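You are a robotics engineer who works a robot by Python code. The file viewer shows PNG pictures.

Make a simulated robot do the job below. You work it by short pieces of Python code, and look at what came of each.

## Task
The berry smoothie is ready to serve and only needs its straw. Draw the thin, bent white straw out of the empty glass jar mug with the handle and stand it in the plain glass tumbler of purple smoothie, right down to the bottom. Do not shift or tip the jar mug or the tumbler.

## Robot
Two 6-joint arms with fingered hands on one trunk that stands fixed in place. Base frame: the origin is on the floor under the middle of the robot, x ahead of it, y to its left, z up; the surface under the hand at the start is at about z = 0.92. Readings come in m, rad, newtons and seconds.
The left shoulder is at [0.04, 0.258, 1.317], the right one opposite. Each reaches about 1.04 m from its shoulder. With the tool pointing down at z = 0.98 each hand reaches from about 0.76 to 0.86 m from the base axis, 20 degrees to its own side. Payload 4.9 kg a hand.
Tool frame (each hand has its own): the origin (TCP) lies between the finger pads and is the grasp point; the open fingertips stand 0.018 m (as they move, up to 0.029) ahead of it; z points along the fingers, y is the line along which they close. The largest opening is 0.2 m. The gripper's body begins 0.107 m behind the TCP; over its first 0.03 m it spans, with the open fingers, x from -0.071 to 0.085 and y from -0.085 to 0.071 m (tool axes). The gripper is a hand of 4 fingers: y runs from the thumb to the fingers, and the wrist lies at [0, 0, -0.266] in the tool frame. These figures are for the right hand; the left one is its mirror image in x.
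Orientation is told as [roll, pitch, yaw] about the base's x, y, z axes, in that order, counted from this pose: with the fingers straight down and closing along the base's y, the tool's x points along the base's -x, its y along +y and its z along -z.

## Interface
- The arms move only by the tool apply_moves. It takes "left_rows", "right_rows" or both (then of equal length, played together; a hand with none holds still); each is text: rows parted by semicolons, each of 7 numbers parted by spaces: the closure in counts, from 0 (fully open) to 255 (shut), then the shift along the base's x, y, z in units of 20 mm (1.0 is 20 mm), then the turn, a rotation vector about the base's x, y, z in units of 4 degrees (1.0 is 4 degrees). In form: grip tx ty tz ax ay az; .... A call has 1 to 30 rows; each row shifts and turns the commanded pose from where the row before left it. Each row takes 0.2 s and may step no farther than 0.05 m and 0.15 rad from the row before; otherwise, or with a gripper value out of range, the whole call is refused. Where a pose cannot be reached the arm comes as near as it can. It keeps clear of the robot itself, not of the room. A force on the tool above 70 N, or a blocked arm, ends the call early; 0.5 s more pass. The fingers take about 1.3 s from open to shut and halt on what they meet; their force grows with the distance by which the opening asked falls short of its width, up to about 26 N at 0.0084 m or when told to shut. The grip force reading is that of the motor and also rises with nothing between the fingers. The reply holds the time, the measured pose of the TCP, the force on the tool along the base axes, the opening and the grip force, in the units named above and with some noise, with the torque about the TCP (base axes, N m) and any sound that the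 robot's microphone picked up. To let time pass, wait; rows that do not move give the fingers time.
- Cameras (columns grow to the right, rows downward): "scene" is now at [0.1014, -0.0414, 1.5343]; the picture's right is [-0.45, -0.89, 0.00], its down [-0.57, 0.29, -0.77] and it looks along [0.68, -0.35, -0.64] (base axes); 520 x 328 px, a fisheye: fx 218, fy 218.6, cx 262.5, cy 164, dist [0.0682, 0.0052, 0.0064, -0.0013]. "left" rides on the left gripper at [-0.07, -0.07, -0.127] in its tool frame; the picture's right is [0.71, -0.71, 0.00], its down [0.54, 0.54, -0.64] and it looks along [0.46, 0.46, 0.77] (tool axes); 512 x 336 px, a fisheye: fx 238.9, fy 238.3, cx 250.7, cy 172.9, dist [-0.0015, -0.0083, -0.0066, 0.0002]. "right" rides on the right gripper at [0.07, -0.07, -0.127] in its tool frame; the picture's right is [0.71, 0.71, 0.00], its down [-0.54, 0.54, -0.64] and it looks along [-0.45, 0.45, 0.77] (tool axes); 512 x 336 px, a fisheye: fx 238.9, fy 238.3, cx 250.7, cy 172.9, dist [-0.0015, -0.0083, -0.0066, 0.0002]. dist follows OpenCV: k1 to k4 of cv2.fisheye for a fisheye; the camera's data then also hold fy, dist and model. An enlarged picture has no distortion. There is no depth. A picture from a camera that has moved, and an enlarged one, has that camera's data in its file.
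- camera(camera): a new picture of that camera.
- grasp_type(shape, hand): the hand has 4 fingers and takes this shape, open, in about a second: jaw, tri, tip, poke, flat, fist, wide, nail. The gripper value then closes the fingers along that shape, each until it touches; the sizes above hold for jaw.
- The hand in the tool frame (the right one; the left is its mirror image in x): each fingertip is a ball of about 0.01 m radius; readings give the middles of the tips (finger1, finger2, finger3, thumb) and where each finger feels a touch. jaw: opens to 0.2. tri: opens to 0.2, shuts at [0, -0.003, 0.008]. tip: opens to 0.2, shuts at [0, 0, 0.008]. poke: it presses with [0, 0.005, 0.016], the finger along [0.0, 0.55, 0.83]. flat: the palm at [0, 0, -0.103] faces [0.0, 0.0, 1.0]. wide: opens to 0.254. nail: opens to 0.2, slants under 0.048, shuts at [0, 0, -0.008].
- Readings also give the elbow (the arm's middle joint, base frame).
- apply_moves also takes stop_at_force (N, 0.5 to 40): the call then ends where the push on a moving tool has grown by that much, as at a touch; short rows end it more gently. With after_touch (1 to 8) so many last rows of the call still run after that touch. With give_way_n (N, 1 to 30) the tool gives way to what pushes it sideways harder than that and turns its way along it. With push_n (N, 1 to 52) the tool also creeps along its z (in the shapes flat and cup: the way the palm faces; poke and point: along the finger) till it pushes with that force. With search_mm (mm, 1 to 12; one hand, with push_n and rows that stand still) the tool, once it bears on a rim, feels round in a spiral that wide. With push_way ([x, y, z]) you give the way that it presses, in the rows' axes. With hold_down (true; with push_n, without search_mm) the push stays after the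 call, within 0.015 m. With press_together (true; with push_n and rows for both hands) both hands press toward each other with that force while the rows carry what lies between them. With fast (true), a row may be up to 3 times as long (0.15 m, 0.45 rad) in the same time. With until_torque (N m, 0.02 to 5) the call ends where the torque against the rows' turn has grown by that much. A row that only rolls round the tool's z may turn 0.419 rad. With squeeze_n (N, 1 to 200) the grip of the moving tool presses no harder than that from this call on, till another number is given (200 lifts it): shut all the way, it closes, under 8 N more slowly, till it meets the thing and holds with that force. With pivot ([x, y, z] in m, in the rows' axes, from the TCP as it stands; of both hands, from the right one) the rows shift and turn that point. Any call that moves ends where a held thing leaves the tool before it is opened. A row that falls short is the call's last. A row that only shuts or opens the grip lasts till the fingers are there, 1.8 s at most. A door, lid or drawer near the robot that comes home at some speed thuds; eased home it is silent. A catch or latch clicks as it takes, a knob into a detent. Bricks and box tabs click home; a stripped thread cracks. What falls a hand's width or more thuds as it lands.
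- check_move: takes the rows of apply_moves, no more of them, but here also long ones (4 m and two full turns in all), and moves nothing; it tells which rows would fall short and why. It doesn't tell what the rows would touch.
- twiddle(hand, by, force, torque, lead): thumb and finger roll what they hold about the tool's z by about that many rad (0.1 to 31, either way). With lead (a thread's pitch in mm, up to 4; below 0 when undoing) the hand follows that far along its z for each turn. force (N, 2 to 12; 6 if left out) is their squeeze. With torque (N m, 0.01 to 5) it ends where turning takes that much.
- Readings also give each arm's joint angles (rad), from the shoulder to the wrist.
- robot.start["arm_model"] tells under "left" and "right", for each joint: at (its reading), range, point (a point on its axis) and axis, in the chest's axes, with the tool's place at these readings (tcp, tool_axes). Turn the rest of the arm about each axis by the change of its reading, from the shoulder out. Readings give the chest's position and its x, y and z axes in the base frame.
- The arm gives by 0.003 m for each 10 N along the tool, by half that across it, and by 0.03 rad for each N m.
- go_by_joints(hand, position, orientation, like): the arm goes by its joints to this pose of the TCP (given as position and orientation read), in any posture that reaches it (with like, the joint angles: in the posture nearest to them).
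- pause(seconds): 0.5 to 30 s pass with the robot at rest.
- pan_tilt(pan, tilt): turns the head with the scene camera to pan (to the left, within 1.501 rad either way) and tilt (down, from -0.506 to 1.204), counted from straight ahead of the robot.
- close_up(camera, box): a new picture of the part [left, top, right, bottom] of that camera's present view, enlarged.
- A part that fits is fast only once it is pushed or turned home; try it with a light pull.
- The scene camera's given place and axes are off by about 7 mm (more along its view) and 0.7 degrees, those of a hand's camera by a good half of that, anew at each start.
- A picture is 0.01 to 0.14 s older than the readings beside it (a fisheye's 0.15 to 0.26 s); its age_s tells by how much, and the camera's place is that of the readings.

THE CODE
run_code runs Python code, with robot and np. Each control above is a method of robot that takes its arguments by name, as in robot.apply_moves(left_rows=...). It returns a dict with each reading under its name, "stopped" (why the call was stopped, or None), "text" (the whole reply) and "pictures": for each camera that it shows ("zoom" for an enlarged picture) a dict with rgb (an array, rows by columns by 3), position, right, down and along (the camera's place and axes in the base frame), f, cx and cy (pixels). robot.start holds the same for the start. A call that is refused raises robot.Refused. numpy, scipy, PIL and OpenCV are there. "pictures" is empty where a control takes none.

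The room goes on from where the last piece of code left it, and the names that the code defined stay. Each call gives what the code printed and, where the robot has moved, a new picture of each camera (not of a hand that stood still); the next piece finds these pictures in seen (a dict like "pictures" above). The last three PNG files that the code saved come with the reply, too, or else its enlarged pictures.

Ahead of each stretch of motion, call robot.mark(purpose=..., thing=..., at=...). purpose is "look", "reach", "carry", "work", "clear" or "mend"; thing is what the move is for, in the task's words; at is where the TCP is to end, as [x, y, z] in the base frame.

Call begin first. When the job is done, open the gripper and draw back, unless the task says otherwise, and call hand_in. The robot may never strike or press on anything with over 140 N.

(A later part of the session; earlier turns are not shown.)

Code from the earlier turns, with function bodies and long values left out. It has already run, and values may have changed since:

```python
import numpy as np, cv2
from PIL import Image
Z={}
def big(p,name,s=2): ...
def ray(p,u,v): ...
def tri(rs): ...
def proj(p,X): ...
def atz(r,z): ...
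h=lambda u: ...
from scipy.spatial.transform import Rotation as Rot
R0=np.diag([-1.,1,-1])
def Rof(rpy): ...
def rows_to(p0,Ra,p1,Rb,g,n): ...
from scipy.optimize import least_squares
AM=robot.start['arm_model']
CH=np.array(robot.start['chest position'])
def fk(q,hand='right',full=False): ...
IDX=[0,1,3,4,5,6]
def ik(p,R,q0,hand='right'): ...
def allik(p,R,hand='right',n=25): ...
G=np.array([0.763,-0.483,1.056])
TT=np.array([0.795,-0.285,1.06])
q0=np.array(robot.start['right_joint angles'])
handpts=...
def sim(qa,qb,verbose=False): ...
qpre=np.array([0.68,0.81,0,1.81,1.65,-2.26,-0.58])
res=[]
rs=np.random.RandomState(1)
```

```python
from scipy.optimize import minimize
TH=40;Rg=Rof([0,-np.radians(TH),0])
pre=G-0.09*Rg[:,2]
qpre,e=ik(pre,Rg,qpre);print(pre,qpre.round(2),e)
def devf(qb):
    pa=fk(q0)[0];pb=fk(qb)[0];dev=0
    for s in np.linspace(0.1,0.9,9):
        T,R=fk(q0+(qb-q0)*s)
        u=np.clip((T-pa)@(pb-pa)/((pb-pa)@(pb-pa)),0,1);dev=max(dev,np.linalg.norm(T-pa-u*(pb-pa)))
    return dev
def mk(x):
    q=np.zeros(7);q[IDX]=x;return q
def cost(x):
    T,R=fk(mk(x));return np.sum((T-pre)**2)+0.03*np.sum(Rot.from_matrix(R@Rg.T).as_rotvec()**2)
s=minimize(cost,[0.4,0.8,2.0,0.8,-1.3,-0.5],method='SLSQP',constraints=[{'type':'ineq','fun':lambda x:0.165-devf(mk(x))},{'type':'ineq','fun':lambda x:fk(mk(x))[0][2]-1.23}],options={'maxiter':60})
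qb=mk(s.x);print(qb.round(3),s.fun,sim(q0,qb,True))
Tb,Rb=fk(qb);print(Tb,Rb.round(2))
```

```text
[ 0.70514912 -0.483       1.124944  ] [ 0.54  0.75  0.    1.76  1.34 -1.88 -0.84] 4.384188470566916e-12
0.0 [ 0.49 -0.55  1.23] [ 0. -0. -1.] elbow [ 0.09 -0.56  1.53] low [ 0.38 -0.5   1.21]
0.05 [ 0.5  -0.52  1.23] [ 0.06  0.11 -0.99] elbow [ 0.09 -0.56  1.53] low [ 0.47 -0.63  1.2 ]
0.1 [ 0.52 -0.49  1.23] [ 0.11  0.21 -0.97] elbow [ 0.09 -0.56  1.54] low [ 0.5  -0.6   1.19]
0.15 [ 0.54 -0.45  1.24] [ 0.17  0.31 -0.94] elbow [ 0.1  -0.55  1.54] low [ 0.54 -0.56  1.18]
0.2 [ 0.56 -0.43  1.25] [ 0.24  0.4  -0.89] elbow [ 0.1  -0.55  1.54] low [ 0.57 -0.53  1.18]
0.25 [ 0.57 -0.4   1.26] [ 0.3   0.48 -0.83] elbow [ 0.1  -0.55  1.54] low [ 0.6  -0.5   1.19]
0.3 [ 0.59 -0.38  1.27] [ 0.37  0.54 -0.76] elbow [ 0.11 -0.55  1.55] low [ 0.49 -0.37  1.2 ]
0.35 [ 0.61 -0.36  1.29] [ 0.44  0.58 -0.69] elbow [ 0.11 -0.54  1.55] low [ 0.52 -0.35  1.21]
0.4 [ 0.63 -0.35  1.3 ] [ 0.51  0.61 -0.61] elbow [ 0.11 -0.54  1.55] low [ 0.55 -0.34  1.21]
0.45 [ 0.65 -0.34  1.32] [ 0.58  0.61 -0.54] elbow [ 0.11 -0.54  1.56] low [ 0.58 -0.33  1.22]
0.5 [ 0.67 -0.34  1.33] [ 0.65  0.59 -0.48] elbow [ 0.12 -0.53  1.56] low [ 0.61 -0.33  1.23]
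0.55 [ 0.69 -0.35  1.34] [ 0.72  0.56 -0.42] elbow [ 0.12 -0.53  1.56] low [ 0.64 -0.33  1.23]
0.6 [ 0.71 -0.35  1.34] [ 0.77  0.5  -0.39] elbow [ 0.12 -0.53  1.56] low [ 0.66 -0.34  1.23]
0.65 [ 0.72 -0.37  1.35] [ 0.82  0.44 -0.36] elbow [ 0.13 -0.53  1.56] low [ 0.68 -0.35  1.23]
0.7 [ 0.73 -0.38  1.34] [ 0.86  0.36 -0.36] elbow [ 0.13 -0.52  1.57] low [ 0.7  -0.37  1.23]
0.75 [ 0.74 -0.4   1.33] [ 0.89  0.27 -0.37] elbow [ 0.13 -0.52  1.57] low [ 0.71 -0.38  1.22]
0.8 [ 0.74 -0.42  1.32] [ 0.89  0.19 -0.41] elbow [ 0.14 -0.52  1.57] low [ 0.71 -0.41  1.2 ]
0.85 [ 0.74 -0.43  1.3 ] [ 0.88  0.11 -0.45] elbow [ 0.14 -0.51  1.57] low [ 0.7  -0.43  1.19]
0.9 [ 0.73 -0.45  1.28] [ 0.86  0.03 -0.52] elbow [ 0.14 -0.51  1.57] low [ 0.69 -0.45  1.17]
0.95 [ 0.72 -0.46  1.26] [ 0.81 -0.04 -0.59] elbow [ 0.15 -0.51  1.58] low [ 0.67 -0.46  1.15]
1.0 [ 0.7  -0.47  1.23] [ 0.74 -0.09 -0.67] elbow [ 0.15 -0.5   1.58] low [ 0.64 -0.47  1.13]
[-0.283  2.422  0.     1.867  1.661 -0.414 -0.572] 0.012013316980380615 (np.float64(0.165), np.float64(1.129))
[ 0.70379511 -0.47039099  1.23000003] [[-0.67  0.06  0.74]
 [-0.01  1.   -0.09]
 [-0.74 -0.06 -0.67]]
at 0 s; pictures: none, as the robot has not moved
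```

```python
best=None
for x0 in ([0.4,0.8,2.0,0.8,-1.3,-0.5],[0.4,0.4,2.2,1.2,-1.7,-0.5],[0.3,1.0,2.1,1.3,-1.4,-0.5]):
    s=minimize(cost,x0,method='SLSQP',bounds=[(-.5,1.2),(0.0,1.15),(1,2.35),(-1,2.5),(-2.6,-0.5),(-2,2)],constraints=[{'type':'ineq','fun':lambda x:0.17-devf(mk(x))},{'type':'ineq','fun':lambda x:fk(mk(x))[0][2]-1.22}],options={'maxiter':80})
    print(s.x.round(2),s.fun,fk(mk(s.x))[0].round(3),fk(mk(s.x))[1][:,2].round(2))
    if best is None or s.fun<best.fun: best=s
qb=mk(best.x);print(sim(q0,qb,True))
Tb,Rb=fk(qb);print(Tb,Rb.round(2))
```

```text
[ 0.23  1.15  2.06  0.97 -1.12 -0.67] 0.01642086958933775 [ 0.694 -0.469  1.22 ] [ 0.92 -0.06 -0.38]
[ 0.23  1.15  2.06  0.97 -1.12 -0.67] 0.016420943730076906 [ 0.694 -0.469  1.22 ] [ 0.92 -0.06 -0.38]
[ 0.23  1.15  2.06  0.97 -1.12 -0.67] 0.016420823026694713 [ 0.694 -0.469  1.22 ] [ 0.92 -0.06 -0.38]
0.0 [ 0.49 -0.55  1.23] [ 0. -0. -1.] elbow [ 0.09 -0.56  1.53] low [ 0.38 -0.5   1.21]
0.05 [ 0.51 -0.52  1.22] [ 0.11  0.12 -0.99] elbow [ 0.08 -0.57  1.52] low [ 0.48 -0.64  1.18]
0.1 [ 0.53 -0.49  1.22] [ 0.21  0.25 -0.95] elbow [ 0.08 -0.58  1.5 ] low [ 0.53 -0.61  1.17]
0.15 [ 0.56 -0.47  1.22] [ 0.31  0.36 -0.88] elbow [ 0.08 -0.59  1.48] low [ 0.57 -0.57  1.17]
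0.2 [ 0.58 -0.44  1.24] [ 0.41  0.46 -0.78] elbow [ 0.08 -0.6   1.47] low [ 0.48 -0.43  1.17]
0.25 [ 0.6  -0.42  1.25] [ 0.51  0.54 -0.67] elbow [ 0.07 -0.61  1.45] low [ 0.52 -0.41  1.17]
0.3 [ 0.62 -0.4   1.28] [ 0.59  0.6  -0.54] elbow [ 0.07 -0.61  1.43] low [ 0.56 -0.39  1.18]
0.35 [ 0.64 -0.39  1.3 ] [ 0.67  0.62 -0.4 ] elbow [ 0.07 -0.62  1.41] low [ 0.59 -0.38  1.19]
0.4 [ 0.66 -0.39  1.33] [ 0.74  0.62 -0.27] elbow [ 0.07 -0.62  1.39] low [ 0.63 -0.37  1.21]
0.45 [ 0.67 -0.39  1.35] [ 0.8   0.58 -0.14] elbow [ 0.07 -0.63  1.38] low [ 0.66 -0.37  1.23]
0.5 [ 0.69 -0.4   1.37] [ 0.85  0.52 -0.04] elbow [ 0.07 -0.63  1.36] low [ 0.68 -0.38  1.25]
0.55 [ 0.7  -0.42  1.38] [0.9  0.44 0.05] elbow [ 0.07 -0.63  1.34] low [ 0.71 -0.39  1.26]
0.6 [ 0.7  -0.44  1.39] [0.93 0.35 0.1 ] elbow [ 0.07 -0.63  1.32] low [ 0.73 -0.41  1.27]
0.65 [ 0.71 -0.46  1.38] [0.96 0.25 0.12] elbow [ 0.08 -0.63  1.3 ] low [ 0.74 -0.43  1.27]
0.7 [ 0.72 -0.47  1.38] [0.98 0.15 0.11] elbow [ 0.08 -0.63  1.28] low [ 0.74 -0.45  1.26]
0.75 [ 0.72 -0.49  1.36] [0.99 0.07 0.07] elbow [ 0.08 -0.63  1.26] low [ 0.74 -0.46  1.24]
0.8 [ 0.72 -0.5   1.34] [ 1.   -0.    0.01] elbow [ 0.09 -0.62  1.24] low [ 0.74 -0.48  1.22]
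0.85 [ 0.72 -0.5   1.31] [ 1.   -0.05 -0.07] elbow [ 0.09 -0.62  1.23] low [ 0.73 -0.48  1.19]
0.9 [ 0.71 -0.49  1.28] [ 0.98 -0.08 -0.17] elbow [ 0.09 -0.61  1.21] low [ 0.71 -0.49  1.16]
0.95 [ 0.7  -0.48  1.25] [ 0.96 -0.08 -0.28] elbow [ 0.1  -0.61  1.19] low [ 0.69 -0.48  1.13]
1.0 [ 0.69 -0.47  1.22] [ 0.92 -0.06 -0.38] elbow [ 0.11 -0.6   1.18] low [ 0.66 -0.47  1.1 ]
(np.float64(0.17), np.float64(1.102))
[ 0.69375734 -0.46888539  1.22000003] [[-0.38  0.05  0.92]
 [-0.02  1.   -0.06]
 [-0.92 -0.04 -0.38]]
at 0 s; pictures: none, as the robot has not moved
```

```python
def trace(q,p,R,way):
    for p1,R1 in way:
        for s in np.linspace(0.25,1,4):
            Rs=Rot.from_rotvec(s*Rot.from_matrix(R1@R.T).as_rotvec()).as_matrix()@R
            q,e=ik(p+(np.array(p1)-p)*s,Rs,q)
        print(np.round(p1,3),q.round(2),round(e,4),'elbow',fk(q,full=True)[2][3].round(2));p,R=np.array(p1),R1
trace(qb,Tb,Rb,[(pre,Rg),(G,Rg),(G+[-0.035,0,0.15],Rg),([0.795,-0.285,1.19],Rg),(TT,Rg),(TT-0.12*Rg[:,2],Rg)])
rpy=Rot.from_matrix(Rb@R0.T).as_euler('xyz');print(rpy)
robot.mark(purpose='reach',thing='bent white straw in the jar mug',at=[float(v) for v in G])
try:
    r=robot.go_by_joints(hand='right',position=[float(v) for v in Tb],orientation=[float(v) for v in rpy],like=[float(v) for v in qb])
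    print(r['text'])
except robot.Refused as ex: print('refused',ex)
```

```text
[ 0.705 -0.483  1.125] [ 0.54  0.75  0.    1.76  1.34 -1.88 -0.84] 0.0 elbow [ 0.21 -0.51  1.1 ]
[ 0.763 -0.483  1.056] [ 0.58  0.57  0.    1.54  1.1  -1.72 -1.06] 0.0 elbow [ 0.24 -0.46  1.07]
[ 0.728 -0.483  1.206] [ 0.78  0.65  0.    1.65  1.39 -2.13 -0.79] 0.0 elbow [ 0.27 -0.48  1.13]
[ 0.795 -0.285  1.19 ] [ 0.88  0.07  0.    1.58  0.85 -2.2  -0.79] 0.0 elbow [ 0.35 -0.28  1.11]
[ 0.795 -0.285  1.06 ] [ 0.65  0.07  0.    1.59  0.67 -1.88 -0.97] 0.0 elbow [ 0.29 -0.28  1.04]
[ 0.718 -0.285  1.152] [ 0.67  0.1   0.    1.88  0.97 -2.34 -0.67] 0.0 elbow [ 0.3  -0.29  1.05]
[-0.09759051 -1.17836707  0.03964464]
time_s: 4.7
left_position: [0.7372, -0.0023, 1.1378]
left_orientation: [0.002, -0.002, -0.439]
left_ft_force: [-0.2, -0.6, 0.6]
left_wrist_torque: [0.0, -0.05, -0.02]
left_gripper_width: 0.1998
left_gripper_force: 0.1
left_shape: jaw
left_fingertips: [[-0.1104, -0.0001, 0.0074], [0.0007, 0.1105, 0.0079], [0.1103, 0.0004, 0.008], [-0.0001, -0.1106, 0.0081]]
left_joint angles: [1.321, -0.379, 0.0, 0.674, 1.037, -2.69, 2.597]
left_elbow: [0.3844, 0.1204, 1.2633]
right_position: [0.6935, -0.4683, 1.2202]
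right_orientation: [-0.098, -1.183, 0.044]
right_ft_force: [-0.3, 0.4, 0.3]
right_wrist_torque: [-0.01, 0.0, -0.01]
right_gripper_width: 0.2
right_gripper_force: 0.1
right_shape: jaw
right_fingertips: [[0.1094, 0.0004, 0.0086], [-0.0002, 0.1096, 0.0084], [-0.109, 0.0001, 0.0085], [0.0, -0.1098, 0.0084]]
right_joint angles: [-0.206, 1.99, 0.0, 2.065, 0.545, -0.588, 0.201]
right_elbow: [0.1022, -0.5992, 1.4573]
chest position: [0.0001, 0.0006, 1.3167]
chest axes: [[1.0, 0.0, 0.0001], [0.0, 1.0, 0.0001], [-0.0001, -0.0001, 1.0]]
head pan, tilt: [-0.471, 0.696]
at 5 s; pictures: scene, right
```

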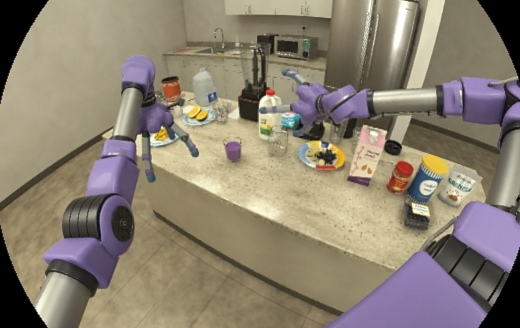

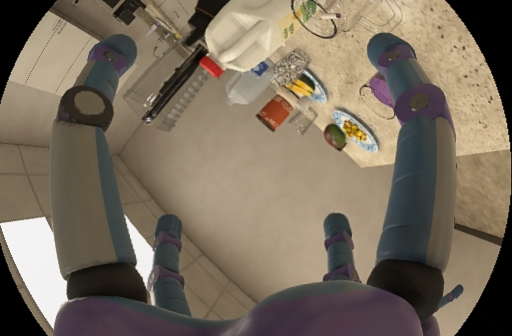

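```python
cur=r
q1=np.array(r['right_joint angles']);print(fk(q1)[0],r['right_position'])
def sim2(qa,qb):
    pa=fk(qa)[0];pb=fk(qb)[0];d=[];z=[]
    for s in np.linspace(0,1,21):
        T,R=fk(qa+(qb-qa)*s);d.append(np.linalg.norm(T-pa-s*(pb-pa)));z.append(T[2])
    return round(max(d),3),round(min(z)-min(pa[2],pb[2]),3)
print('earlier',sim2(q0,qb),sim2(q0,q1))
print(sim(q1,qpre,True),sim2(q1,qpre))
for q in allik(pre,Rg,n=40): print(q.round(2),sim2(q1,q))
Z['r4']=robot.close_up(camera='right',box=[280,0,370,70])['pictures']['zoom'];big(Z['r4'],'r4.png')
```

```text
[ 0.69399512 -0.46771306  1.22034846] [0.6935, -0.4683, 1.2202]
earlier (np.float64(0.203), np.float64(-0.002)) (np.float64(0.157), np.float64(-0.01))
0.0 [ 0.69 -0.47  1.22] [ 0.92 -0.06 -0.38] elbow [ 0.1  -0.6   1.46] low [ 0.67 -0.47  1.1 ]
0.05 [ 0.7  -0.49  1.23] [ 0.93 -0.12 -0.35] elbow [ 0.09 -0.61  1.44] low [ 0.67 -0.5   1.11]
0.1 [ 0.7  -0.52  1.24] [ 0.93 -0.17 -0.33] elbow [ 0.09 -0.61  1.42] low [ 0.67 -0.52  1.12]
0.15 [ 0.69 -0.54  1.25] [ 0.92 -0.22 -0.32] elbow [ 0.08 -0.62  1.4 ] low [ 0.67 -0.54  1.13]
0.2 [ 0.69 -0.56  1.25] [ 0.91 -0.27 -0.32] elbow [ 0.08 -0.63  1.38] low [ 0.67 -0.56  1.13]
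0.25 [ 0.69 -0.58  1.25] [ 0.89 -0.31 -0.32] elbow [ 0.07 -0.63  1.36] low [ 0.67 -0.58  1.13]
0.3 [ 0.68 -0.6   1.25] [ 0.87 -0.35 -0.34] elbow [ 0.07 -0.63  1.33] low [ 0.66 -0.59  1.13]
0.35 [ 0.68 -0.61  1.24] [ 0.85 -0.37 -0.36] elbow [ 0.07 -0.63  1.31] low [ 0.65 -0.6   1.12]
0.4 [ 0.68 -0.62  1.23] [ 0.83 -0.39 -0.39] elbow [ 0.08 -0.63  1.29] low [ 0.65 -0.61  1.11]
0.45 [ 0.68 -0.63  1.22] [ 0.81 -0.4  -0.42] elbow [ 0.08 -0.63  1.27] low [ 0.64 -0.62  1.11]
0.5 [ 0.67 -0.63  1.21] [ 0.79 -0.4  -0.46] elbow [ 0.08 -0.62  1.25] low [ 0.64 -0.62  1.1 ]
0.55 [ 0.67 -0.63  1.2 ] [ 0.78 -0.39 -0.49] elbow [ 0.09 -0.62  1.23] low [ 0.63 -0.61  1.09]
0.6 [ 0.67 -0.63  1.19] [ 0.76 -0.37 -0.53] elbow [ 0.1  -0.61  1.21] low [ 0.63 -0.61  1.08]
0.65 [ 0.67 -0.62  1.18] [ 0.74 -0.35 -0.57] elbow [ 0.11 -0.6   1.19] low [ 0.62 -0.6   1.07]
0.7 [ 0.68 -0.61  1.16] [ 0.73 -0.32 -0.61] elbow [ 0.12 -0.59  1.17] low [ 0.62 -0.59  1.06]
0.75 [ 0.68 -0.59  1.15] [ 0.71 -0.27 -0.64] elbow [ 0.13 -0.58  1.16] low [ 0.62 -0.57  1.05]
0.8 [ 0.68 -0.58  1.14] [ 0.7  -0.23 -0.68] elbow [ 0.15 -0.57  1.14] low [ 0.62 -0.56  1.04]
0.85 [ 0.69 -0.56  1.14] [ 0.69 -0.18 -0.71] elbow [ 0.16 -0.56  1.13] low [ 0.62 -0.54  1.04]
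0.9 [ 0.69 -0.53  1.13] [ 0.67 -0.12 -0.73] elbow [ 0.18 -0.54  1.12] low [ 0.62 -0.52  1.04]
0.95 [ 0.7  -0.51  1.13] [ 0.66 -0.06 -0.75] elbow [ 0.19 -0.53  1.11] low [ 0.62 -0.5   1.03]
1.0 [ 0.71 -0.48  1.12] [ 0.64 -0.   -0.77] elbow [ 0.21 -0.51  1.1 ] low [ 0.62 -0.48  1.03]
(np.float64(0.161), np.float64(1.034)) (np.float64(0.161), np.float64(0.0))
[-0.49  2.4   0.    1.76 -1.28  0.32  1.97] (np.float64(0.069), np.float64(0.0))
[ 0.54  0.75  0.    1.76  1.34 -1.88 -0.84] (np.float64(0.161), np.float64(0.0))
[-0.49  2.4   0.    1.76  2.02 -0.32 -1.01] (np.float64(0.04), np.float64(-0.0))
at 5 s; pictures: r4.png
```

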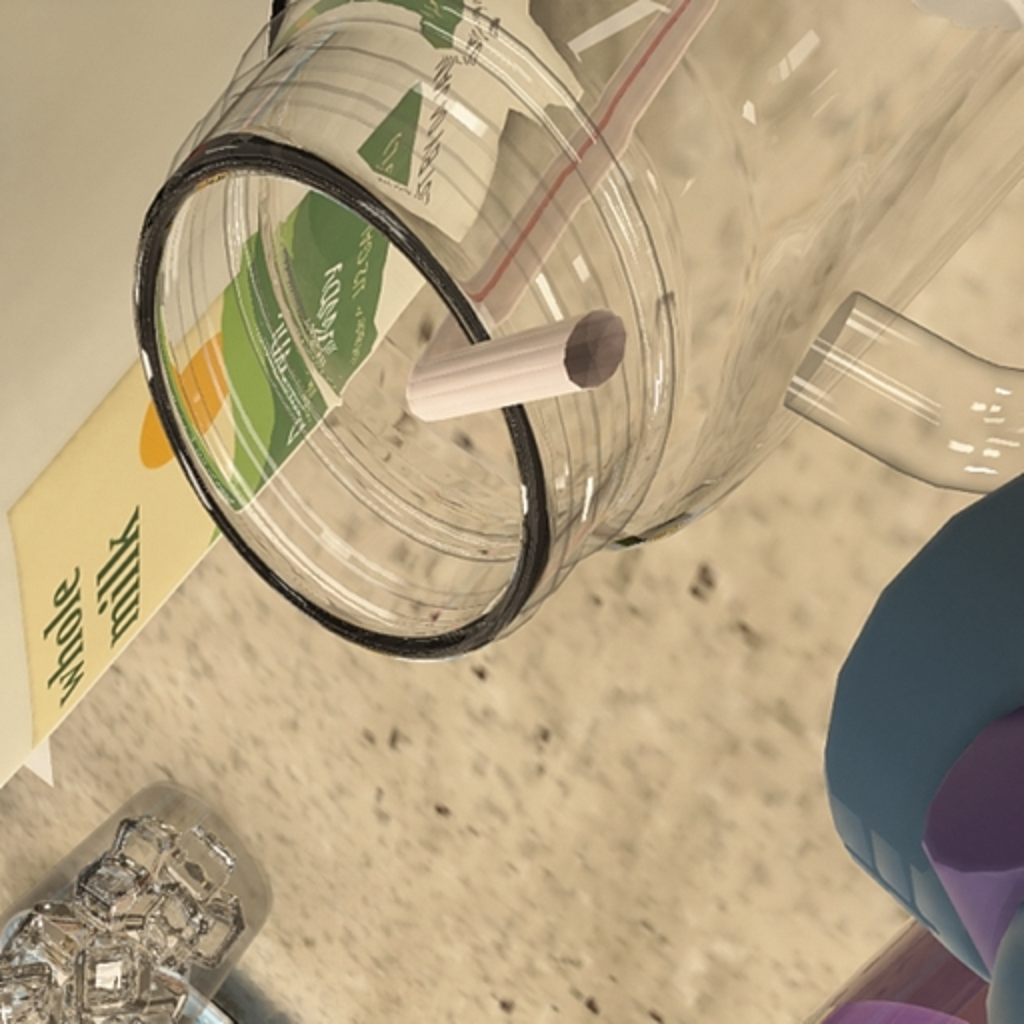

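```python
S4=Z['s4']
def up(base,uv,p):  # height above a base point
    zs=np.linspace(0.92,1.3,381);e=[np.linalg.norm(proj(p,[base[0],base[1],z])-uv) for z in zs];return zs[int(np.argmin(e))],min(e)
for uv in [(662,338),(879,378)]:
    for z in (1.15,1.17): print('ridge',atz(ray(S4,h(uv[0]),h(uv[1])),z).round(3))
cup=atz(ray(S4,h(425),h(468)),0.915);print('cup',cup,up(cup,np.array([h(477),h(255)]),S4))
blk=atz(ray(S4,h(525),h(415)),0.915);print('black',blk,up(blk,np.array([h(565),h(203)]),S4))
ice=atz(ray(S4,h(600),h(550)),0.915);print('ice',ice,up(ice,np.array([h(635),h(385)]),S4))
# cylinders: x,y,r,top
OBS={'carton':(0.497,-0.714,0.068,1.165),'cup':(cup[0],cup[1],0.05,1.11),'black':(blk[0],blk[1],0.06,1.11),'ice':(ice[0],ice[1],0.05,1.08),'jar':(0.81,-0.483,0.07,1.065),'milk':(0.9565,-0.52,0.065,1.17)}
HP=[([0.11,0,0.008],.012),([-0.11,0,0.008],.012),([0,0.11,0.008],.012),([0,-0.11,0.008],.012),([0.1,0,-0.05],.018),([-0.1,0,-0.05],.018),([0,0.1,-0.05],.018),([0,-0.1,-0.05],.018),([0,0,-0.13],.075),([0.07,-0.07,-0.127],.025),([0,0,-0.2],.05),([0,0,-0.266],.06)]
def clear(qa,qb):
    out={k:9 for k in OBS}
    for s in np.linspace(0,1,21):
        T,R,pts=fk(qa+(qb-qa)*s,full=True)
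        B=[(T+R@np.array(a),rr) for a,rr in HP]+[(pts[3]+(pts[5]-pts[3])*u,0.06) for u in np.linspace(0,1,6)]
        for k,(x,y,rad,top) in OBS.items():
            for c,rr in B:
                out[k]=min(out[k],np.hypot(max(0,np.hypot(c[0]-x,c[1]-y)-rad),max(0,c[2]-top))-rr)
    return {k:round(float(v),3) for k,v in out.items()}
print(clear(q1,qpre))
for p,th in (([0.72,-0.44,1.15],40),([0.72,-0.42,1.16],40),([0.73,-0.45,1.16],40),([0.73,-0.43,1.14],45),([0.72,-0.46,1.15],35)):
    for q in allik(np.array(p),Rof([0,-np.radians(th),0]),n=30): print(p,th,q.round(2),sim2(q1,q),clear(q1,q) if q[1]<1.5 else '')
```

```text
ridge [ 0.543 -0.697  1.15 ]
ridge [ 0.52  -0.663  1.17 ]
ridge [ 0.47  -0.757  1.15 ]
ridge [ 0.451 -0.72   1.17 ]
cup [ 0.75677733 -0.80647904  0.915     ] (np.float64(1.075), np.float64(2.208686821497914))
black [ 0.77714413 -0.91912342  0.915     ] (np.float64(1.074), np.float64(11.83531617475596))
ice [ 0.63169887 -0.84177277  0.915     ] (np.float64(1.032), np.float64(11.722370252881442))
{'carton': 0.012, 'cup': 0.098, 'black': 0.182, 'ice': 0.104, 'jar': 0.057, 'milk': 0.091}
[0.72, -0.44, 1.15] 40 [-0.5   2.56  0.    1.76 -1.09  0.28  1.96] (np.float64(0.057), np.float64(0.0)) 
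[0.72, -0.44, 1.15] 40 [ 0.64  0.59  0.    1.76  1.28 -2.06 -0.77] (np.float64(0.183), np.float64(-0.004)) {'carton': 0.022, 'cup': 0.109, 'black': 0.19, 'ice': 0.113, 'jar': 0.07, 'milk': 0.093}
[0.72, -0.44, 1.15] 40 [-0.5   2.56  0.    1.76  2.19 -0.28 -1.05] (np.float64(0.048), np.float64(-0.004)) 
[0.72, -0.42, 1.16] 40 [ 0.67  0.53  0.    1.78  1.27 -2.13 -0.73] (np.float64(0.187), np.float64(-0.008)) {'carton': 0.026, 'cup': 0.116, 'black': 0.196, 'ice': 0.118, 'jar': 0.076, 'milk': 0.1}
[0.73, -0.45, 1.16] 40 [-0.51  2.56  0.    1.71 -0.95  0.3   1.8 ] (np.float64(0.051), np.float64(0.0)) 
[0.73, -0.45, 1.16] 40 [ 0.69  0.58  0.    1.71  1.28 -2.06 -0.8 ] (np.float64(0.192), np.float64(-0.005)) {'carton': 0.022, 'cup': 0.103, 'black': 0.182, 'ice': 0.111, 'jar': 0.075, 'milk': 0.087}
[0.73, -0.45, 1.16] 40 [-0.51  2.56  0.    1.71  2.35 -0.3  -1.19] (np.float64(0.056), np.float64(-0.01)) 
[0.73, -0.43, 1.14] 45 [-0.53  2.56  0.    1.8  -1.71  0.16  2.63] (np.float64(0.068), np.float64(0.0)) 
[0.73, -0.43, 1.14] 45 [ 0.57  0.58  0.    1.8   1.17 -1.89 -0.84] (np.float64(0.17), np.float64(-0.001)) {'carton': 0.021, 'cup': 0.107, 'black': 0.192, 'ice': 0.122, 'jar': 0.061, 'milk': 0.092}
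[0.73, -0.43, 1.14] 45 [-0.53  2.56  0.    1.8   1.51 -0.16 -0.43] (np.float64(0.031), np.float64(0.0)) 
[0.72, -0.46, 1.15] 35 [-0.52  2.56  0.    1.67 -0.83  0.42  1.61] (np.float64(0.051), np.float64(0.0)) 
[0.72, -0.46, 1.15] 35 [ 0.71  0.58  0.    1.67  1.36 -2.19 -0.75] (np.float64(0.203), np.float64(-0.005)) {'carton': 0.018, 'cup': 0.1, 'black': 0.179, 'ice': 0.097, 'jar': 0.065, 'milk': 0.082}
[0.72, -0.46, 1.15] 35 [-0.52  2.56  0.    1.67  2.53 -0.42 -1.32] (np.float64(0.065), np.float64(-0.009))
at 5 s; pictures: none, as the robot has not moved
```

```python
cc=np.array([0.496,-0.714]);ea=np.array([0.785,0.62]);eb=np.array([0.62,-0.785])
CP=[]
for a in np.linspace(-.048,.048,7):
    for b in np.linspace(-.048,.048,7):
        top=1.16 if abs(b)<.002 else 1.145-0.035*abs(b)/.048
        for z in np.linspace(1.0,top,8): CP.append([*(cc+a*ea+b*eb),z])
CP=np.array(CP)
HP2=HP+[([0.045,-0.055,-0.125],.04)]
def cclear(qa,qb,n=15):
    m=(9,)
    for s in np.linspace(0,1,n):
        T,R,pts=fk(qa+(qb-qa)*s,full=True)
        B=[(T+R@np.array(a),rr) for a,rr in HP2]+[(pts[3]+(pts[5]-pts[3])*u,0.06) for u in np.linspace(0,1,6)]
        for i,(c,rr) in enumerate(B):
            d=np.linalg.norm(CP-c,axis=1).min()-rr
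            if d<m[0]: m=(round(float(d),3),round(s,2),i)
    return m
print(cclear(q1,qpre))
for p,th,yaw in (([0.72,-0.42,1.16],40,0),([0.73,-0.42,1.16],45,0),([0.73,-0.42,1.16],50,0),([0.73,-0.40,1.17],50,0),([0.73,-0.42,1.16],50,10),([0.73,-0.43,1.15],45,10),([0.74,-0.41,1.16],45,10)):
    R=Rof([0,-np.radians(th),np.radians(yaw)]);q,e=ik(np.array(p),R,qpre);qu,eu=ik(np.array(p),R,[-0.5,2.4,0,1.76,1.8,-0.3,-0.8])
    print(p,th,yaw,q.round(2),round(e,4),'up err',round(eu,4),sim2(q1,q),cclear(q1,q),clear(q1,q))
```

```text
(0.046, np.float64(0.64), 12)
[0.72, -0.42, 1.16] 40 0 [ 0.67  0.53  0.    1.78  1.27 -2.13 -0.73] 0.0 up err 0.0096 (np.float64(0.187), np.float64(-0.008)) (0.06, np.float64(0.5), 9) {'carton': 0.026, 'cup': 0.116, 'black': 0.196, 'ice': 0.118, 'jar': 0.076, 'milk': 0.1}
[0.73, -0.42, 1.16] 45 0 [ 0.62  0.55  0.    1.81  1.18 -1.96 -0.8 ] 0.0 up err 0.0052 (np.float64(0.174), np.float64(-0.005)) (0.061, np.float64(0.5), 9) {'carton': 0.028, 'cup': 0.115, 'black': 0.197, 'ice': 0.129, 'jar': 0.078, 'milk': 0.102}
[0.73, -0.42, 1.16] 50 0 [ 0.54  0.6   0.    1.86  1.12 -1.8  -0.85] 0.0 up err 0.0 (np.float64(0.153), np.float64(-0.002)) (0.066, np.float64(0.5), 9) {'carton': 0.034, 'cup': 0.121, 'black': 0.207, 'ice': 0.143, 'jar': 0.071, 'milk': 0.113}
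[0.73, -0.4, 1.17] 50 0 [ 0.57  0.53  0.    1.88  1.1  -1.87 -0.82] 0.0 up err 0.0084 (np.float64(0.159), np.float64(-0.006)) (0.071, np.float64(0.43), 9) {'carton': 0.037, 'cup': 0.127, 'black': 0.211, 'ice': 0.147, 'jar': 0.073, 'milk': 0.119}
[0.73, -0.42, 1.16] 50 10 [ 0.54  0.69  0.    1.81  1.31 -1.7  -1.03] 0.0 up err 0.0 (np.float64(0.154), np.float64(-0.002)) (0.06, np.float64(0.57), 9) {'carton': 0.029, 'cup': 0.114, 'black': 0.2, 'ice': 0.143, 'jar': 0.07, 'milk': 0.112}
[0.73, -0.43, 1.15] 45 10 [ 0.59  0.66  0.    1.75  1.35 -1.83 -1.01] 0.0 up err 0.0 (np.float64(0.173), np.float64(-0.002)) (0.05, np.float64(0.57), 9) {'carton': 0.02, 'cup': 0.101, 'black': 0.186, 'ice': 0.124, 'jar': 0.068, 'milk': 0.096}
[0.74, -0.41, 1.16] 45 10 [ 0.64  0.58  0.    1.74  1.31 -1.91 -0.99] 0.0 up err 0.0 (np.float64(0.186), np.float64(-0.006)) (0.052, np.float64(0.57), 9) {'carton': 0.023, 'cup': 0.103, 'black': 0.186, 'ice': 0.125, 'jar': 0.069, 'milk': 0.094}
at 5 s; pictures: none, as the robot has not moved
```

```python
p=np.array([0.725,-0.41,1.16]);rpy=[0,-float(np.radians(47)),0]
q,e=ik(p,Rof(rpy),qpre);print(q.round(2),e,sim2(q1,q),cclear(q1,q),[x.round(2) for x in allik(p,Rof(rpy))])
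robot.mark(purpose='reach',thing='bent white straw in the jar mug',at=[float(v) for v in G])
def show(r):
    print('stopped',r['stopped'])
    for k in ('time_s','right_position','right_orientation','right_ft_force','right_wrist_torque','right_gripper_width','right_gripper_force','right_fingertips','right_joint angles'): print(k,r.get(k))
    print([l for l in r['text'].split('\n') if 'touch' in l or 'sound' in l or 'heard' in l])
try:
    cur=robot.go_by_joints(hand='right',position=[float(v) for v in p],orientation=rpy,like=[float(v) for v in q]);show(cur)
except robot.Refused as ex: print('refused',ex)
```

```text
[ 0.58  0.55  0.    1.86  1.15 -1.92 -0.8 ] 3.0655338397375097e-15 (np.float64(0.163), np.float64(-0.004)) (0.067, np.float64(0.5), 9) [array([ 0.58,  0.55,  0.  ,  1.86,  1.15, -1.92, -0.8 ])]
refused it found no way there; nothing moved
at 5 s; pictures: scene
```

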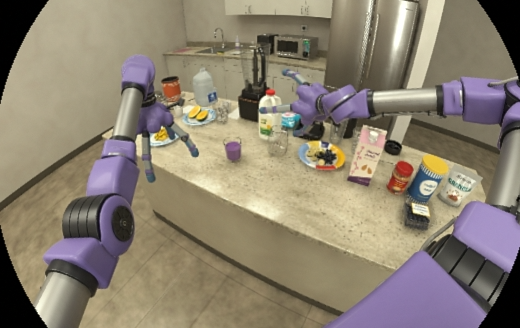

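```python
pc=np.array(cur['right_position']);Rc=Rof(cur['right_orientation'])
def chk(way,p=None,R=None,g=0):
    p=pc if p is None else p;R=Rc if R is None else R
    rows=[]
    for p1,R1 in way:
        rows+=rows_to(p,R,p1,R1,g,3);p,R=np.array(p1),R1
    return robot.check_move(right_rows=';'.join(rows))['text'].split('\n')[0]
for p,th in (([0.725,-0.41,1.16],47),([0.725,-0.38,1.2],55),([0.73,-0.36,1.22],65),([0.75,-0.33,1.22],70),(G,40),(G,45),(TT,45),(TT,60)):
    R=Rof([0,-np.radians(th),0]);q,e=ik(np.array(p),R,qpre)
    print(p,th,q.round(2),sim2(q1,q),cclear(q1,q),chk([(p,R)]))
```

```text
[0.725, -0.41, 1.16] 47 [ 0.58  0.55  0.    1.86  1.15 -1.92 -0.8 ] (np.float64(0.163), np.float64(-0.004)) (0.067, np.float64(0.5), 9) right hand would fall short: row 3 (row 3: joint 2 at its end (1 is at the shoulder); short by 0.007 m and 0.035 rad; another posture of the arm reaches the last pose)
[0.725, -0.38, 1.2] 55 [ 0.57  0.51  0.    1.96  1.05 -1.84 -0.8 ] (np.float64(0.145), np.float64(-0.011)) (0.085, np.float64(0.43), 9) right hand would fall short: row 3 (row 3: joint 2 at its end (1 is at the shoulder); short by 0.015 m and 0.035 rad; another posture of the arm reaches the last pose)
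[0.73, -0.36, 1.22] 65 [ 0.49  0.48  0.    2.04  0.87 -1.62 -0.87] (np.float64(0.12), np.float64(-0.015)) (0.096, np.float64(0.43), 9) right hand would fall short: row 3 (row 3: joint 2 at its end (1 is at the shoulder); short by 0.021 m and 0.017 rad; another posture of the arm reaches the last pose)
[0.75, -0.33, 1.22] 70 [ 0.48  0.32  0.    2.02  0.68 -1.5  -0.99] (np.float64(0.126), np.float64(-0.021)) (0.093, np.float64(0.36), 9) right hand would fall short: row 2, 3 (row 2: joint 2 at its end (1 is at the shoulder); short by 0.008 m and 0.0 rad; another posture of the arm reaches the last pose)
[ 0.763 -0.483  1.056] 40 [ 0.58  0.57  0.    1.54  1.1  -1.72 -1.06] (np.float64(0.212), np.float64(-0.0)) (-0.005, np.float64(0.64), 9) right hand would fall short: row 3 (row 3: joint 2 at its end (1 is at the shoulder); short by 0.008 m and 0.017 rad; another posture of the arm reaches the last pose)
[ 0.763 -0.483  1.056] 45 [ 0.51  0.61  0.    1.6   1.07 -1.57 -1.09] (np.float64(0.189), np.float64(0.0)) (0.002, np.float64(0.57), 9) every row is in reach
[ 0.795 -0.285  1.06 ] 45 [ 0.59  0.07  0.    1.65  0.61 -1.75 -1.02] (np.float64(0.249), np.float64(-0.009)) (0.028, np.float64(0.43), 9) right hand would fall short: row 2, 3 (row 2: joint 2 at its end (1 is at the shoulder); short by 0.083 m and 0.122 rad; another posture of the arm reaches the last pose)
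[ 0.795 -0.285  1.06 ] 60 [ 0.42  0.08  0.    1.77  0.45 -1.34 -1.17] (np.float64(0.193), np.float64(-0.004)) (0.047, np.float64(0.43), 9) right hand would fall short: row 2, 3 (row 2: joint 2 at its end (1 is at the shoulder); short by 0.075 m and 0.035 rad; another posture of the arm reaches the last pose)
at 5 s; pictures: scene
```

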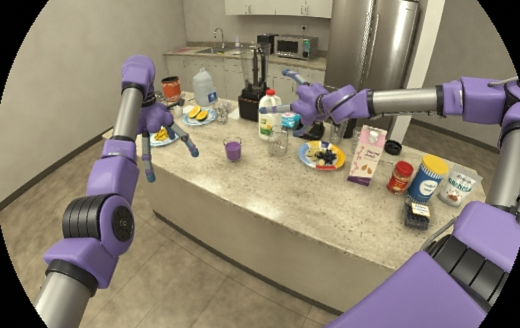

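```python
for p,th in (([0.73,-0.39,1.18],55),([0.73,-0.37,1.20],62),([0.72,-0.36,1.22],70),([0.71,-0.35,1.25],78)):
    p=np.array(p);rpy=[0,-float(np.radians(th)),0]
    q,e=ik(p,Rof(rpy),qpre);al=allik(p,Rof(rpy))
    print(p,th,q.round(2),sim2(q1,q),cclear(q1,q),len(al))
    if any(x[1]>1.57 for x in al): print('skip');continue
    try:
        cur=robot.go_by_joints(hand='right',position=[float(v) for v in p],orientation=rpy,like=[float(v) for v in q]);show(cur);break
    except robot.Refused as ex: print('refused',ex)
```

```text
[ 0.73 -0.39  1.18] 55 [ 0.53  0.53  0.    1.94  1.03 -1.76 -0.84] (np.float64(0.142), np.float64(-0.006)) (0.08, np.float64(0.43), 9) 1
refused it found no way there; nothing moved
[ 0.73 -0.37  1.2 ] 62 [ 0.48  0.5   0.    2.01  0.91 -1.64 -0.87] (np.float64(0.124), np.float64(-0.01)) (0.091, np.float64(0.43), 9) 1
refused it found no way there; nothing moved
[ 0.72 -0.36  1.22] 70 [ 0.4   0.53  0.    2.1   0.8  -1.46 -0.88] (np.float64(0.096), np.float64(-0.014)) (0.102, np.float64(0.43), 9) 1
refused it found no way there; nothing moved
[ 0.71 -0.35  1.25] 78 [ 0.35  0.55  0.    2.16  0.68 -1.3  -0.87] (np.float64(0.074), np.float64(0.0)) (0.111, np.float64(0.36), 9) 1
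refused it found no way there; nothing moved
at 5 s; pictures: scene
```

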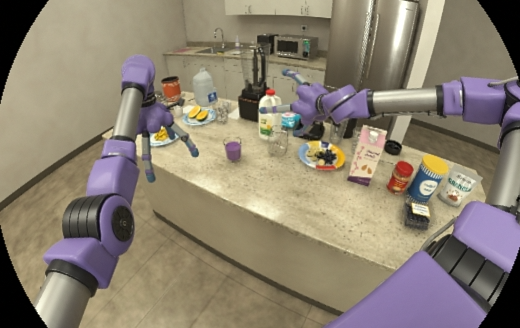

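```python
S=robot.start['pictures']['scene']
for uv in [(140,178),(200,205),(260,228),(330,250),(390,268)]: print(uv,atz(ray(S,*uv),0.915).round(3))
for n,uv in [('berries',(416,222)),('oats',(418,198)),('pb',(395,189)),('bag',(450,202))]: print(n,atz(ray(S,*uv),0.915).round(3))
for q in ([0.35,0.55,0,2.16,0.68,-1.3,-0.87],[0.58,0.55,0,1.86,1.15,-1.92,-0.8],qb):
    print(fk(np.array(q),full=True)[2][3].round(3))
print(sim(q1,qb,True),sim2(q1,qb),cclear(q1,qb))
Image.fromarray(seen['scene']['rgb']).resize((1560,984),Image.BICUBIC).save('sc.png')
```

```text
(140, 178) [0.924 0.154 0.915]
(200, 205) [ 0.656 -0.063  0.915]
(260, 228) [ 0.47  -0.219  0.915]
(330, 250) [ 0.289 -0.376  0.915]
(390, 268) [ 0.131 -0.503  0.915]
berries [ 0.193 -0.742  0.915]
oats [ 0.263 -0.864  0.915]
pb [ 0.357 -0.808  0.915]
bag [ 0.154 -0.997  0.915]
[ 0.18  -0.452  1.029]
[ 0.242 -0.452  1.069]
[ 0.106 -0.598  1.176]
0.0 [ 0.69 -0.47  1.22] [ 0.92 -0.06 -0.38] elbow [ 0.1  -0.6   1.46] low [ 0.67 -0.47  1.1 ]
0.05 [ 0.69 -0.48  1.22] [ 0.93 -0.07 -0.36] elbow [ 0.1  -0.6   1.45] low [ 0.67 -0.48  1.11]
0.1 [ 0.69 -0.48  1.23] [ 0.93 -0.09 -0.35] elbow [ 0.09 -0.61  1.43] low [ 0.67 -0.48  1.11]
0.15 [ 0.69 -0.49  1.23] [ 0.93 -0.1  -0.34] elbow [ 0.09 -0.61  1.42] low [ 0.67 -0.49  1.11]
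0.2 [ 0.69 -0.49  1.23] [ 0.93 -0.11 -0.34] elbow [ 0.08 -0.62  1.4 ] low [ 0.67 -0.5   1.11]
0.25 [ 0.69 -0.5   1.23] [ 0.93 -0.12 -0.33] elbow [ 0.08 -0.62  1.39] low [ 0.67 -0.5   1.11]
0.3 [ 0.69 -0.5   1.23] [ 0.93 -0.13 -0.33] elbow [ 0.08 -0.63  1.38] low [ 0.67 -0.51  1.12]
0.35 [ 0.69 -0.51  1.23] [ 0.93 -0.14 -0.33] elbow [ 0.08 -0.63  1.36] low [ 0.67 -0.51  1.12]
0.4 [ 0.69 -0.51  1.23] [ 0.93 -0.15 -0.33] elbow [ 0.07 -0.63  1.35] low [ 0.66 -0.51  1.12]
0.45 [ 0.69 -0.51  1.23] [ 0.93 -0.15 -0.33] elbow [ 0.07 -0.63  1.33] low [ 0.66 -0.51  1.11]
0.5 [ 0.69 -0.51  1.23] [ 0.93 -0.15 -0.33] elbow [ 0.07 -0.63  1.32] low [ 0.66 -0.51  1.11]
0.55 [ 0.69 -0.51  1.23] [ 0.93 -0.16 -0.33] elbow [ 0.07 -0.63  1.3 ] low [ 0.66 -0.51  1.11]
0.6 [ 0.69 -0.51  1.23] [ 0.93 -0.15 -0.34] elbow [ 0.07 -0.63  1.29] low [ 0.66 -0.51  1.11]
0.65 [ 0.69 -0.51  1.23] [ 0.93 -0.15 -0.34] elbow [ 0.08 -0.63  1.27] low [ 0.66 -0.51  1.11]
0.7 [ 0.69 -0.51  1.23] [ 0.93 -0.14 -0.35] elbow [ 0.08 -0.63  1.26] low [ 0.66 -0.51  1.11]
0.75 [ 0.69 -0.5   1.23] [ 0.93 -0.14 -0.35] elbow [ 0.08 -0.62  1.24] low [ 0.66 -0.5   1.11]
0.8 [ 0.69 -0.5   1.22] [ 0.92 -0.12 -0.36] elbow [ 0.09 -0.62  1.23] low [ 0.66 -0.5   1.11]
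0.85 [ 0.69 -0.49  1.22] [ 0.92 -0.11 -0.36] elbow [ 0.09 -0.61  1.21] low [ 0.66 -0.49  1.1 ]
0.9 [ 0.69 -0.49  1.22] [ 0.92 -0.1  -0.37] elbow [ 0.09 -0.61  1.2 ] low [ 0.66 -0.49  1.1 ]
0.95 [ 0.69 -0.48  1.22] [ 0.92 -0.08 -0.38] elbow [ 0.1  -0.6   1.19] low [ 0.66 -0.48  1.1 ]
1.0 [ 0.69 -0.47  1.22] [ 0.92 -0.06 -0.38] elbow [ 0.11 -0.6   1.18] low [ 0.66 -0.47  1.1 ]
(np.float64(0.046), np.float64(1.102)) (np.float64(0.046), np.float64(0.0)) (0.109, np.float64(0.57), 9)
at 5 s; pictures: sc.png
```

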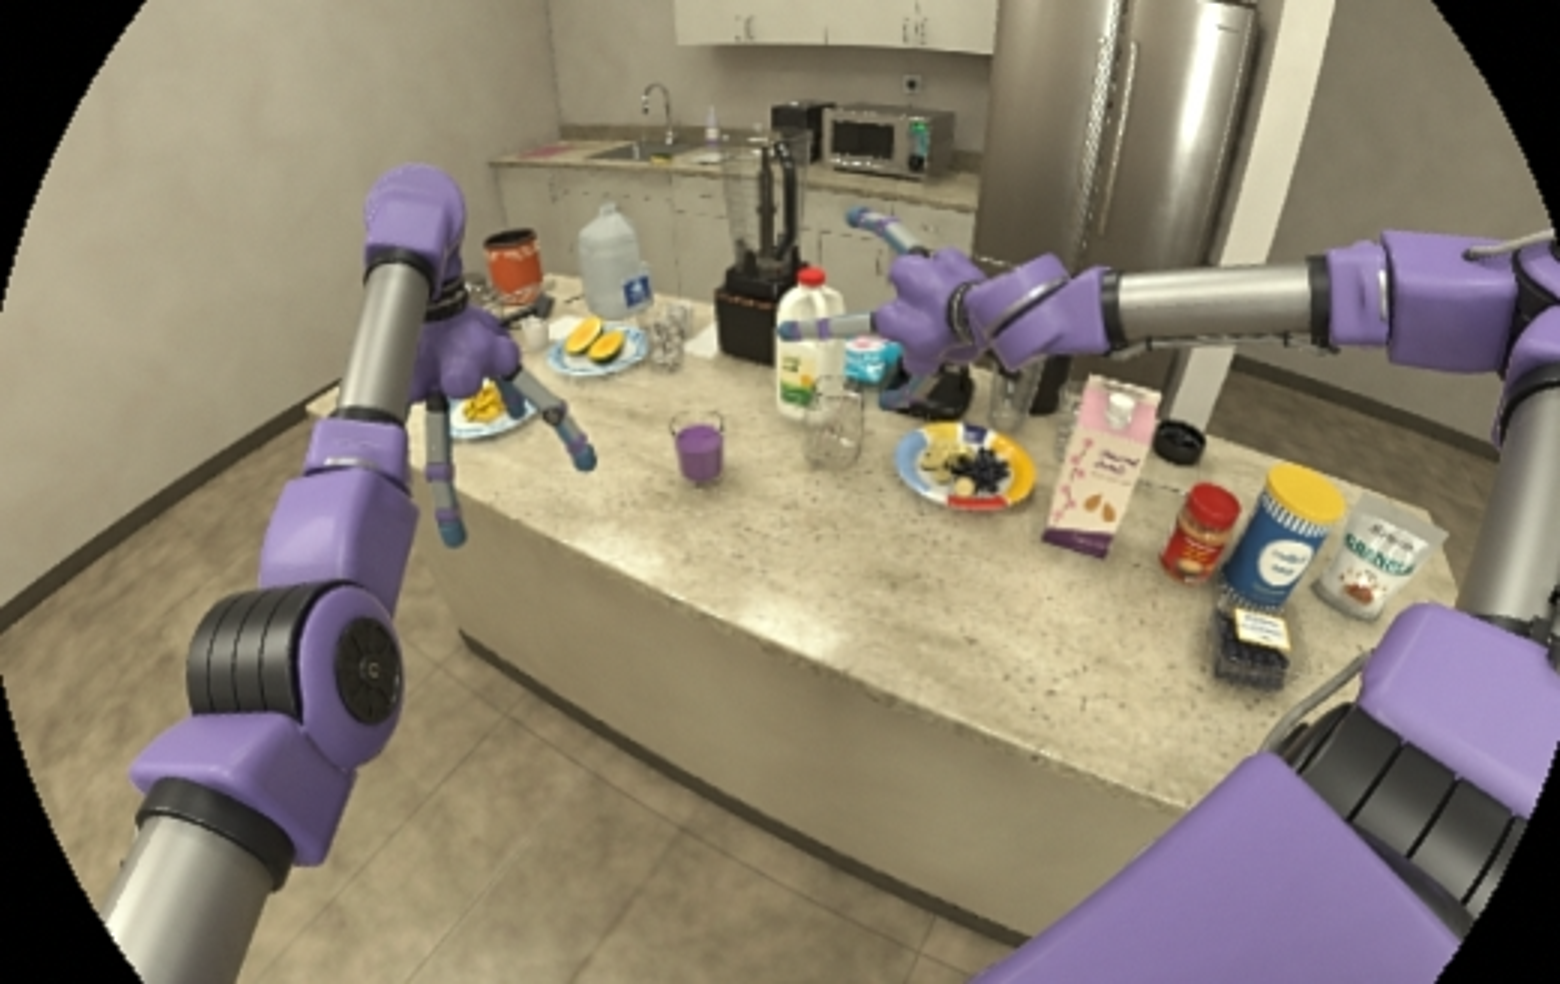

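```python
p=np.array([0.705,-0.48,1.205]);rpy=[0,-float(np.radians(63)),0]
q,e=ik(p,Rof(rpy),qb);print(q.round(2),sim2(q1,q),cclear(q1,q),fk(q,full=True)[2][3].round(3))
try:
    cur=robot.go_by_joints(hand='right',position=[float(v) for v in p],orientation=rpy,like=[float(v) for v in q]);show(cur)
except robot.Refused as ex: print('refused',ex)
```

```text
[ 0.29  1.1   0.    1.97  1.14 -1.17 -0.83] (np.float64(0.067), np.float64(0.0)) (0.091, np.float64(0.64), 9) [ 0.12  -0.589  1.163]
stopped None
time_s 5.8
right_position [0.705, -0.4794, 1.2046]
right_orientation [0.005, -1.099, -0.004]
right_ft_force [-0.2, 0.2, 0.1]
right_wrist_torque [0.06, 0.0, 0.02]
right_gripper_width 0.2
right_gripper_force 0.1
right_fingertips [[0.1094, 0.0004, 0.0086], [-0.0002, 0.1096, 0.0084], [-0.109, 0.0001, 0.0085], [0.0, -0.1098, 0.0084]]
right_joint angles [-0.251, 2.049, 0.0, 1.967, 0.703, -0.405, 0.019]
[]
at 6 s; pictures: scene, right
```

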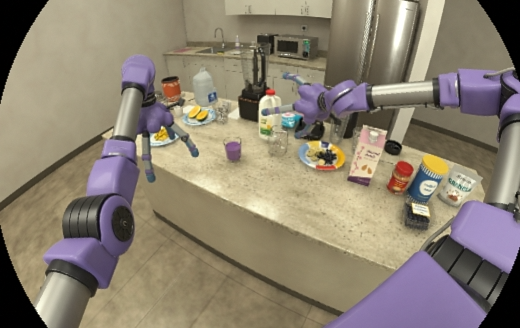

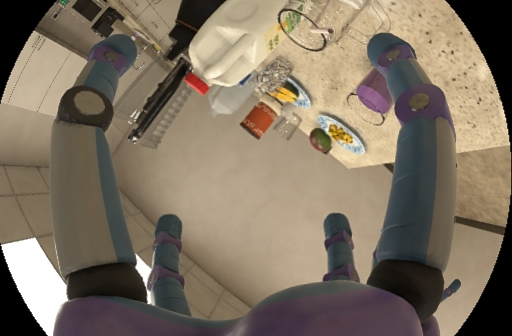

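```python
pc=np.array(cur['right_position']);Rc=Rof(cur['right_orientation']);q1=np.array(cur['right_joint angles'])
Z['r5']=robot.close_up(camera='right',box=[270,0,400,130])['pictures']['zoom'];big(Z['r5'],'r5.png')
R60=Rof([0,-np.radians(60),0])
import itertools
for dy in (-0.02,-0.03,-0.05,-0.08):
  for dz in (-0.04,0,0.04):
    t=chk([(pc+[0,dy,dz],Rc),(pc+[0,0.02,-0.03],Rc),([0.76,-0.33,1.15],R60)])
    print(dy,dz,t)
```

```text
-0.02 -0.04 right hand would fall short: row 8, 9 (row 8: joint 2 at its end (1 is at the shoulder); short by 0.021 m and 0.0 rad; another posture of the arm reaches the last pose)
-0.02 0 right hand would fall short: row 8, 9 (row 8: joint 2 at its end (1 is at the shoulder); short by 0.021 m and 0.0 rad; another posture of the arm reaches the last pose)
-0.02 0.04 right hand would fall short: row 8, 9 (row 8: joint 2 at its end (1 is at the shoulder); short by 0.021 m and 0.0 rad; another posture of the arm reaches the last pose)
-0.03 -0.04 right hand would fall short: row 8, 9 (row 8: joint 2 at its end (1 is at the shoulder); short by 0.021 m and 0.0 rad; another posture of the arm reaches the last pose)
-0.03 0 right hand would fall short: row 8, 9 (row 8: joint 2 at its end (1 is at the shoulder); short by 0.021 m and 0.0 rad; another posture of the arm reaches the last pose)
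-0.03 0.04 right hand would fall short: row 8, 9 (row 8: joint 2 at its end (1 is at the shoulder); short by 0.022 m and 0.0 rad; another posture of the arm reaches the last pose)
-0.05 -0.04 right hand would fall short: row 8, 9 (row 8: joint 2 at its end (1 is at the shoulder); short by 0.021 m and 0.0 rad; another posture of the arm reaches the last pose)
-0.05 0 right hand would fall short: row 8, 9 (row 8: joint 2 at its end (1 is at the shoulder); short by 0.021 m and 0.0 rad; another posture of the arm reaches the last pose)
-0.05 0.04 right hand would fall short: row 8, 9 (row 8: joint 2 at its end (1 is at the shoulder); short by 0.021 m and 0.0 rad; another posture of the arm reaches the last pose)
-0.08 -0.04 right hand would fall short: row 8, 9 (row 8: joint 2 at its end (1 is at the shoulder); short by 0.021 m and 0.0 rad; another posture of the arm reaches the last pose)
-0.08 0 right hand would fall short: row 8, 9 (row 8: joint 2 at its end (1 is at the shoulder); short by 0.021 m and 0.0 rad; another posture of the arm reaches the last pose)
-0.08 0.04 right hand would fall short: row 8, 9 (row 8: joint 2 at its end (1 is at the shoulder); short by 0.021 m and 0.0 rad; another posture of the arm reaches the last pose)
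at 6 s; pictures: scene, r5.png
```

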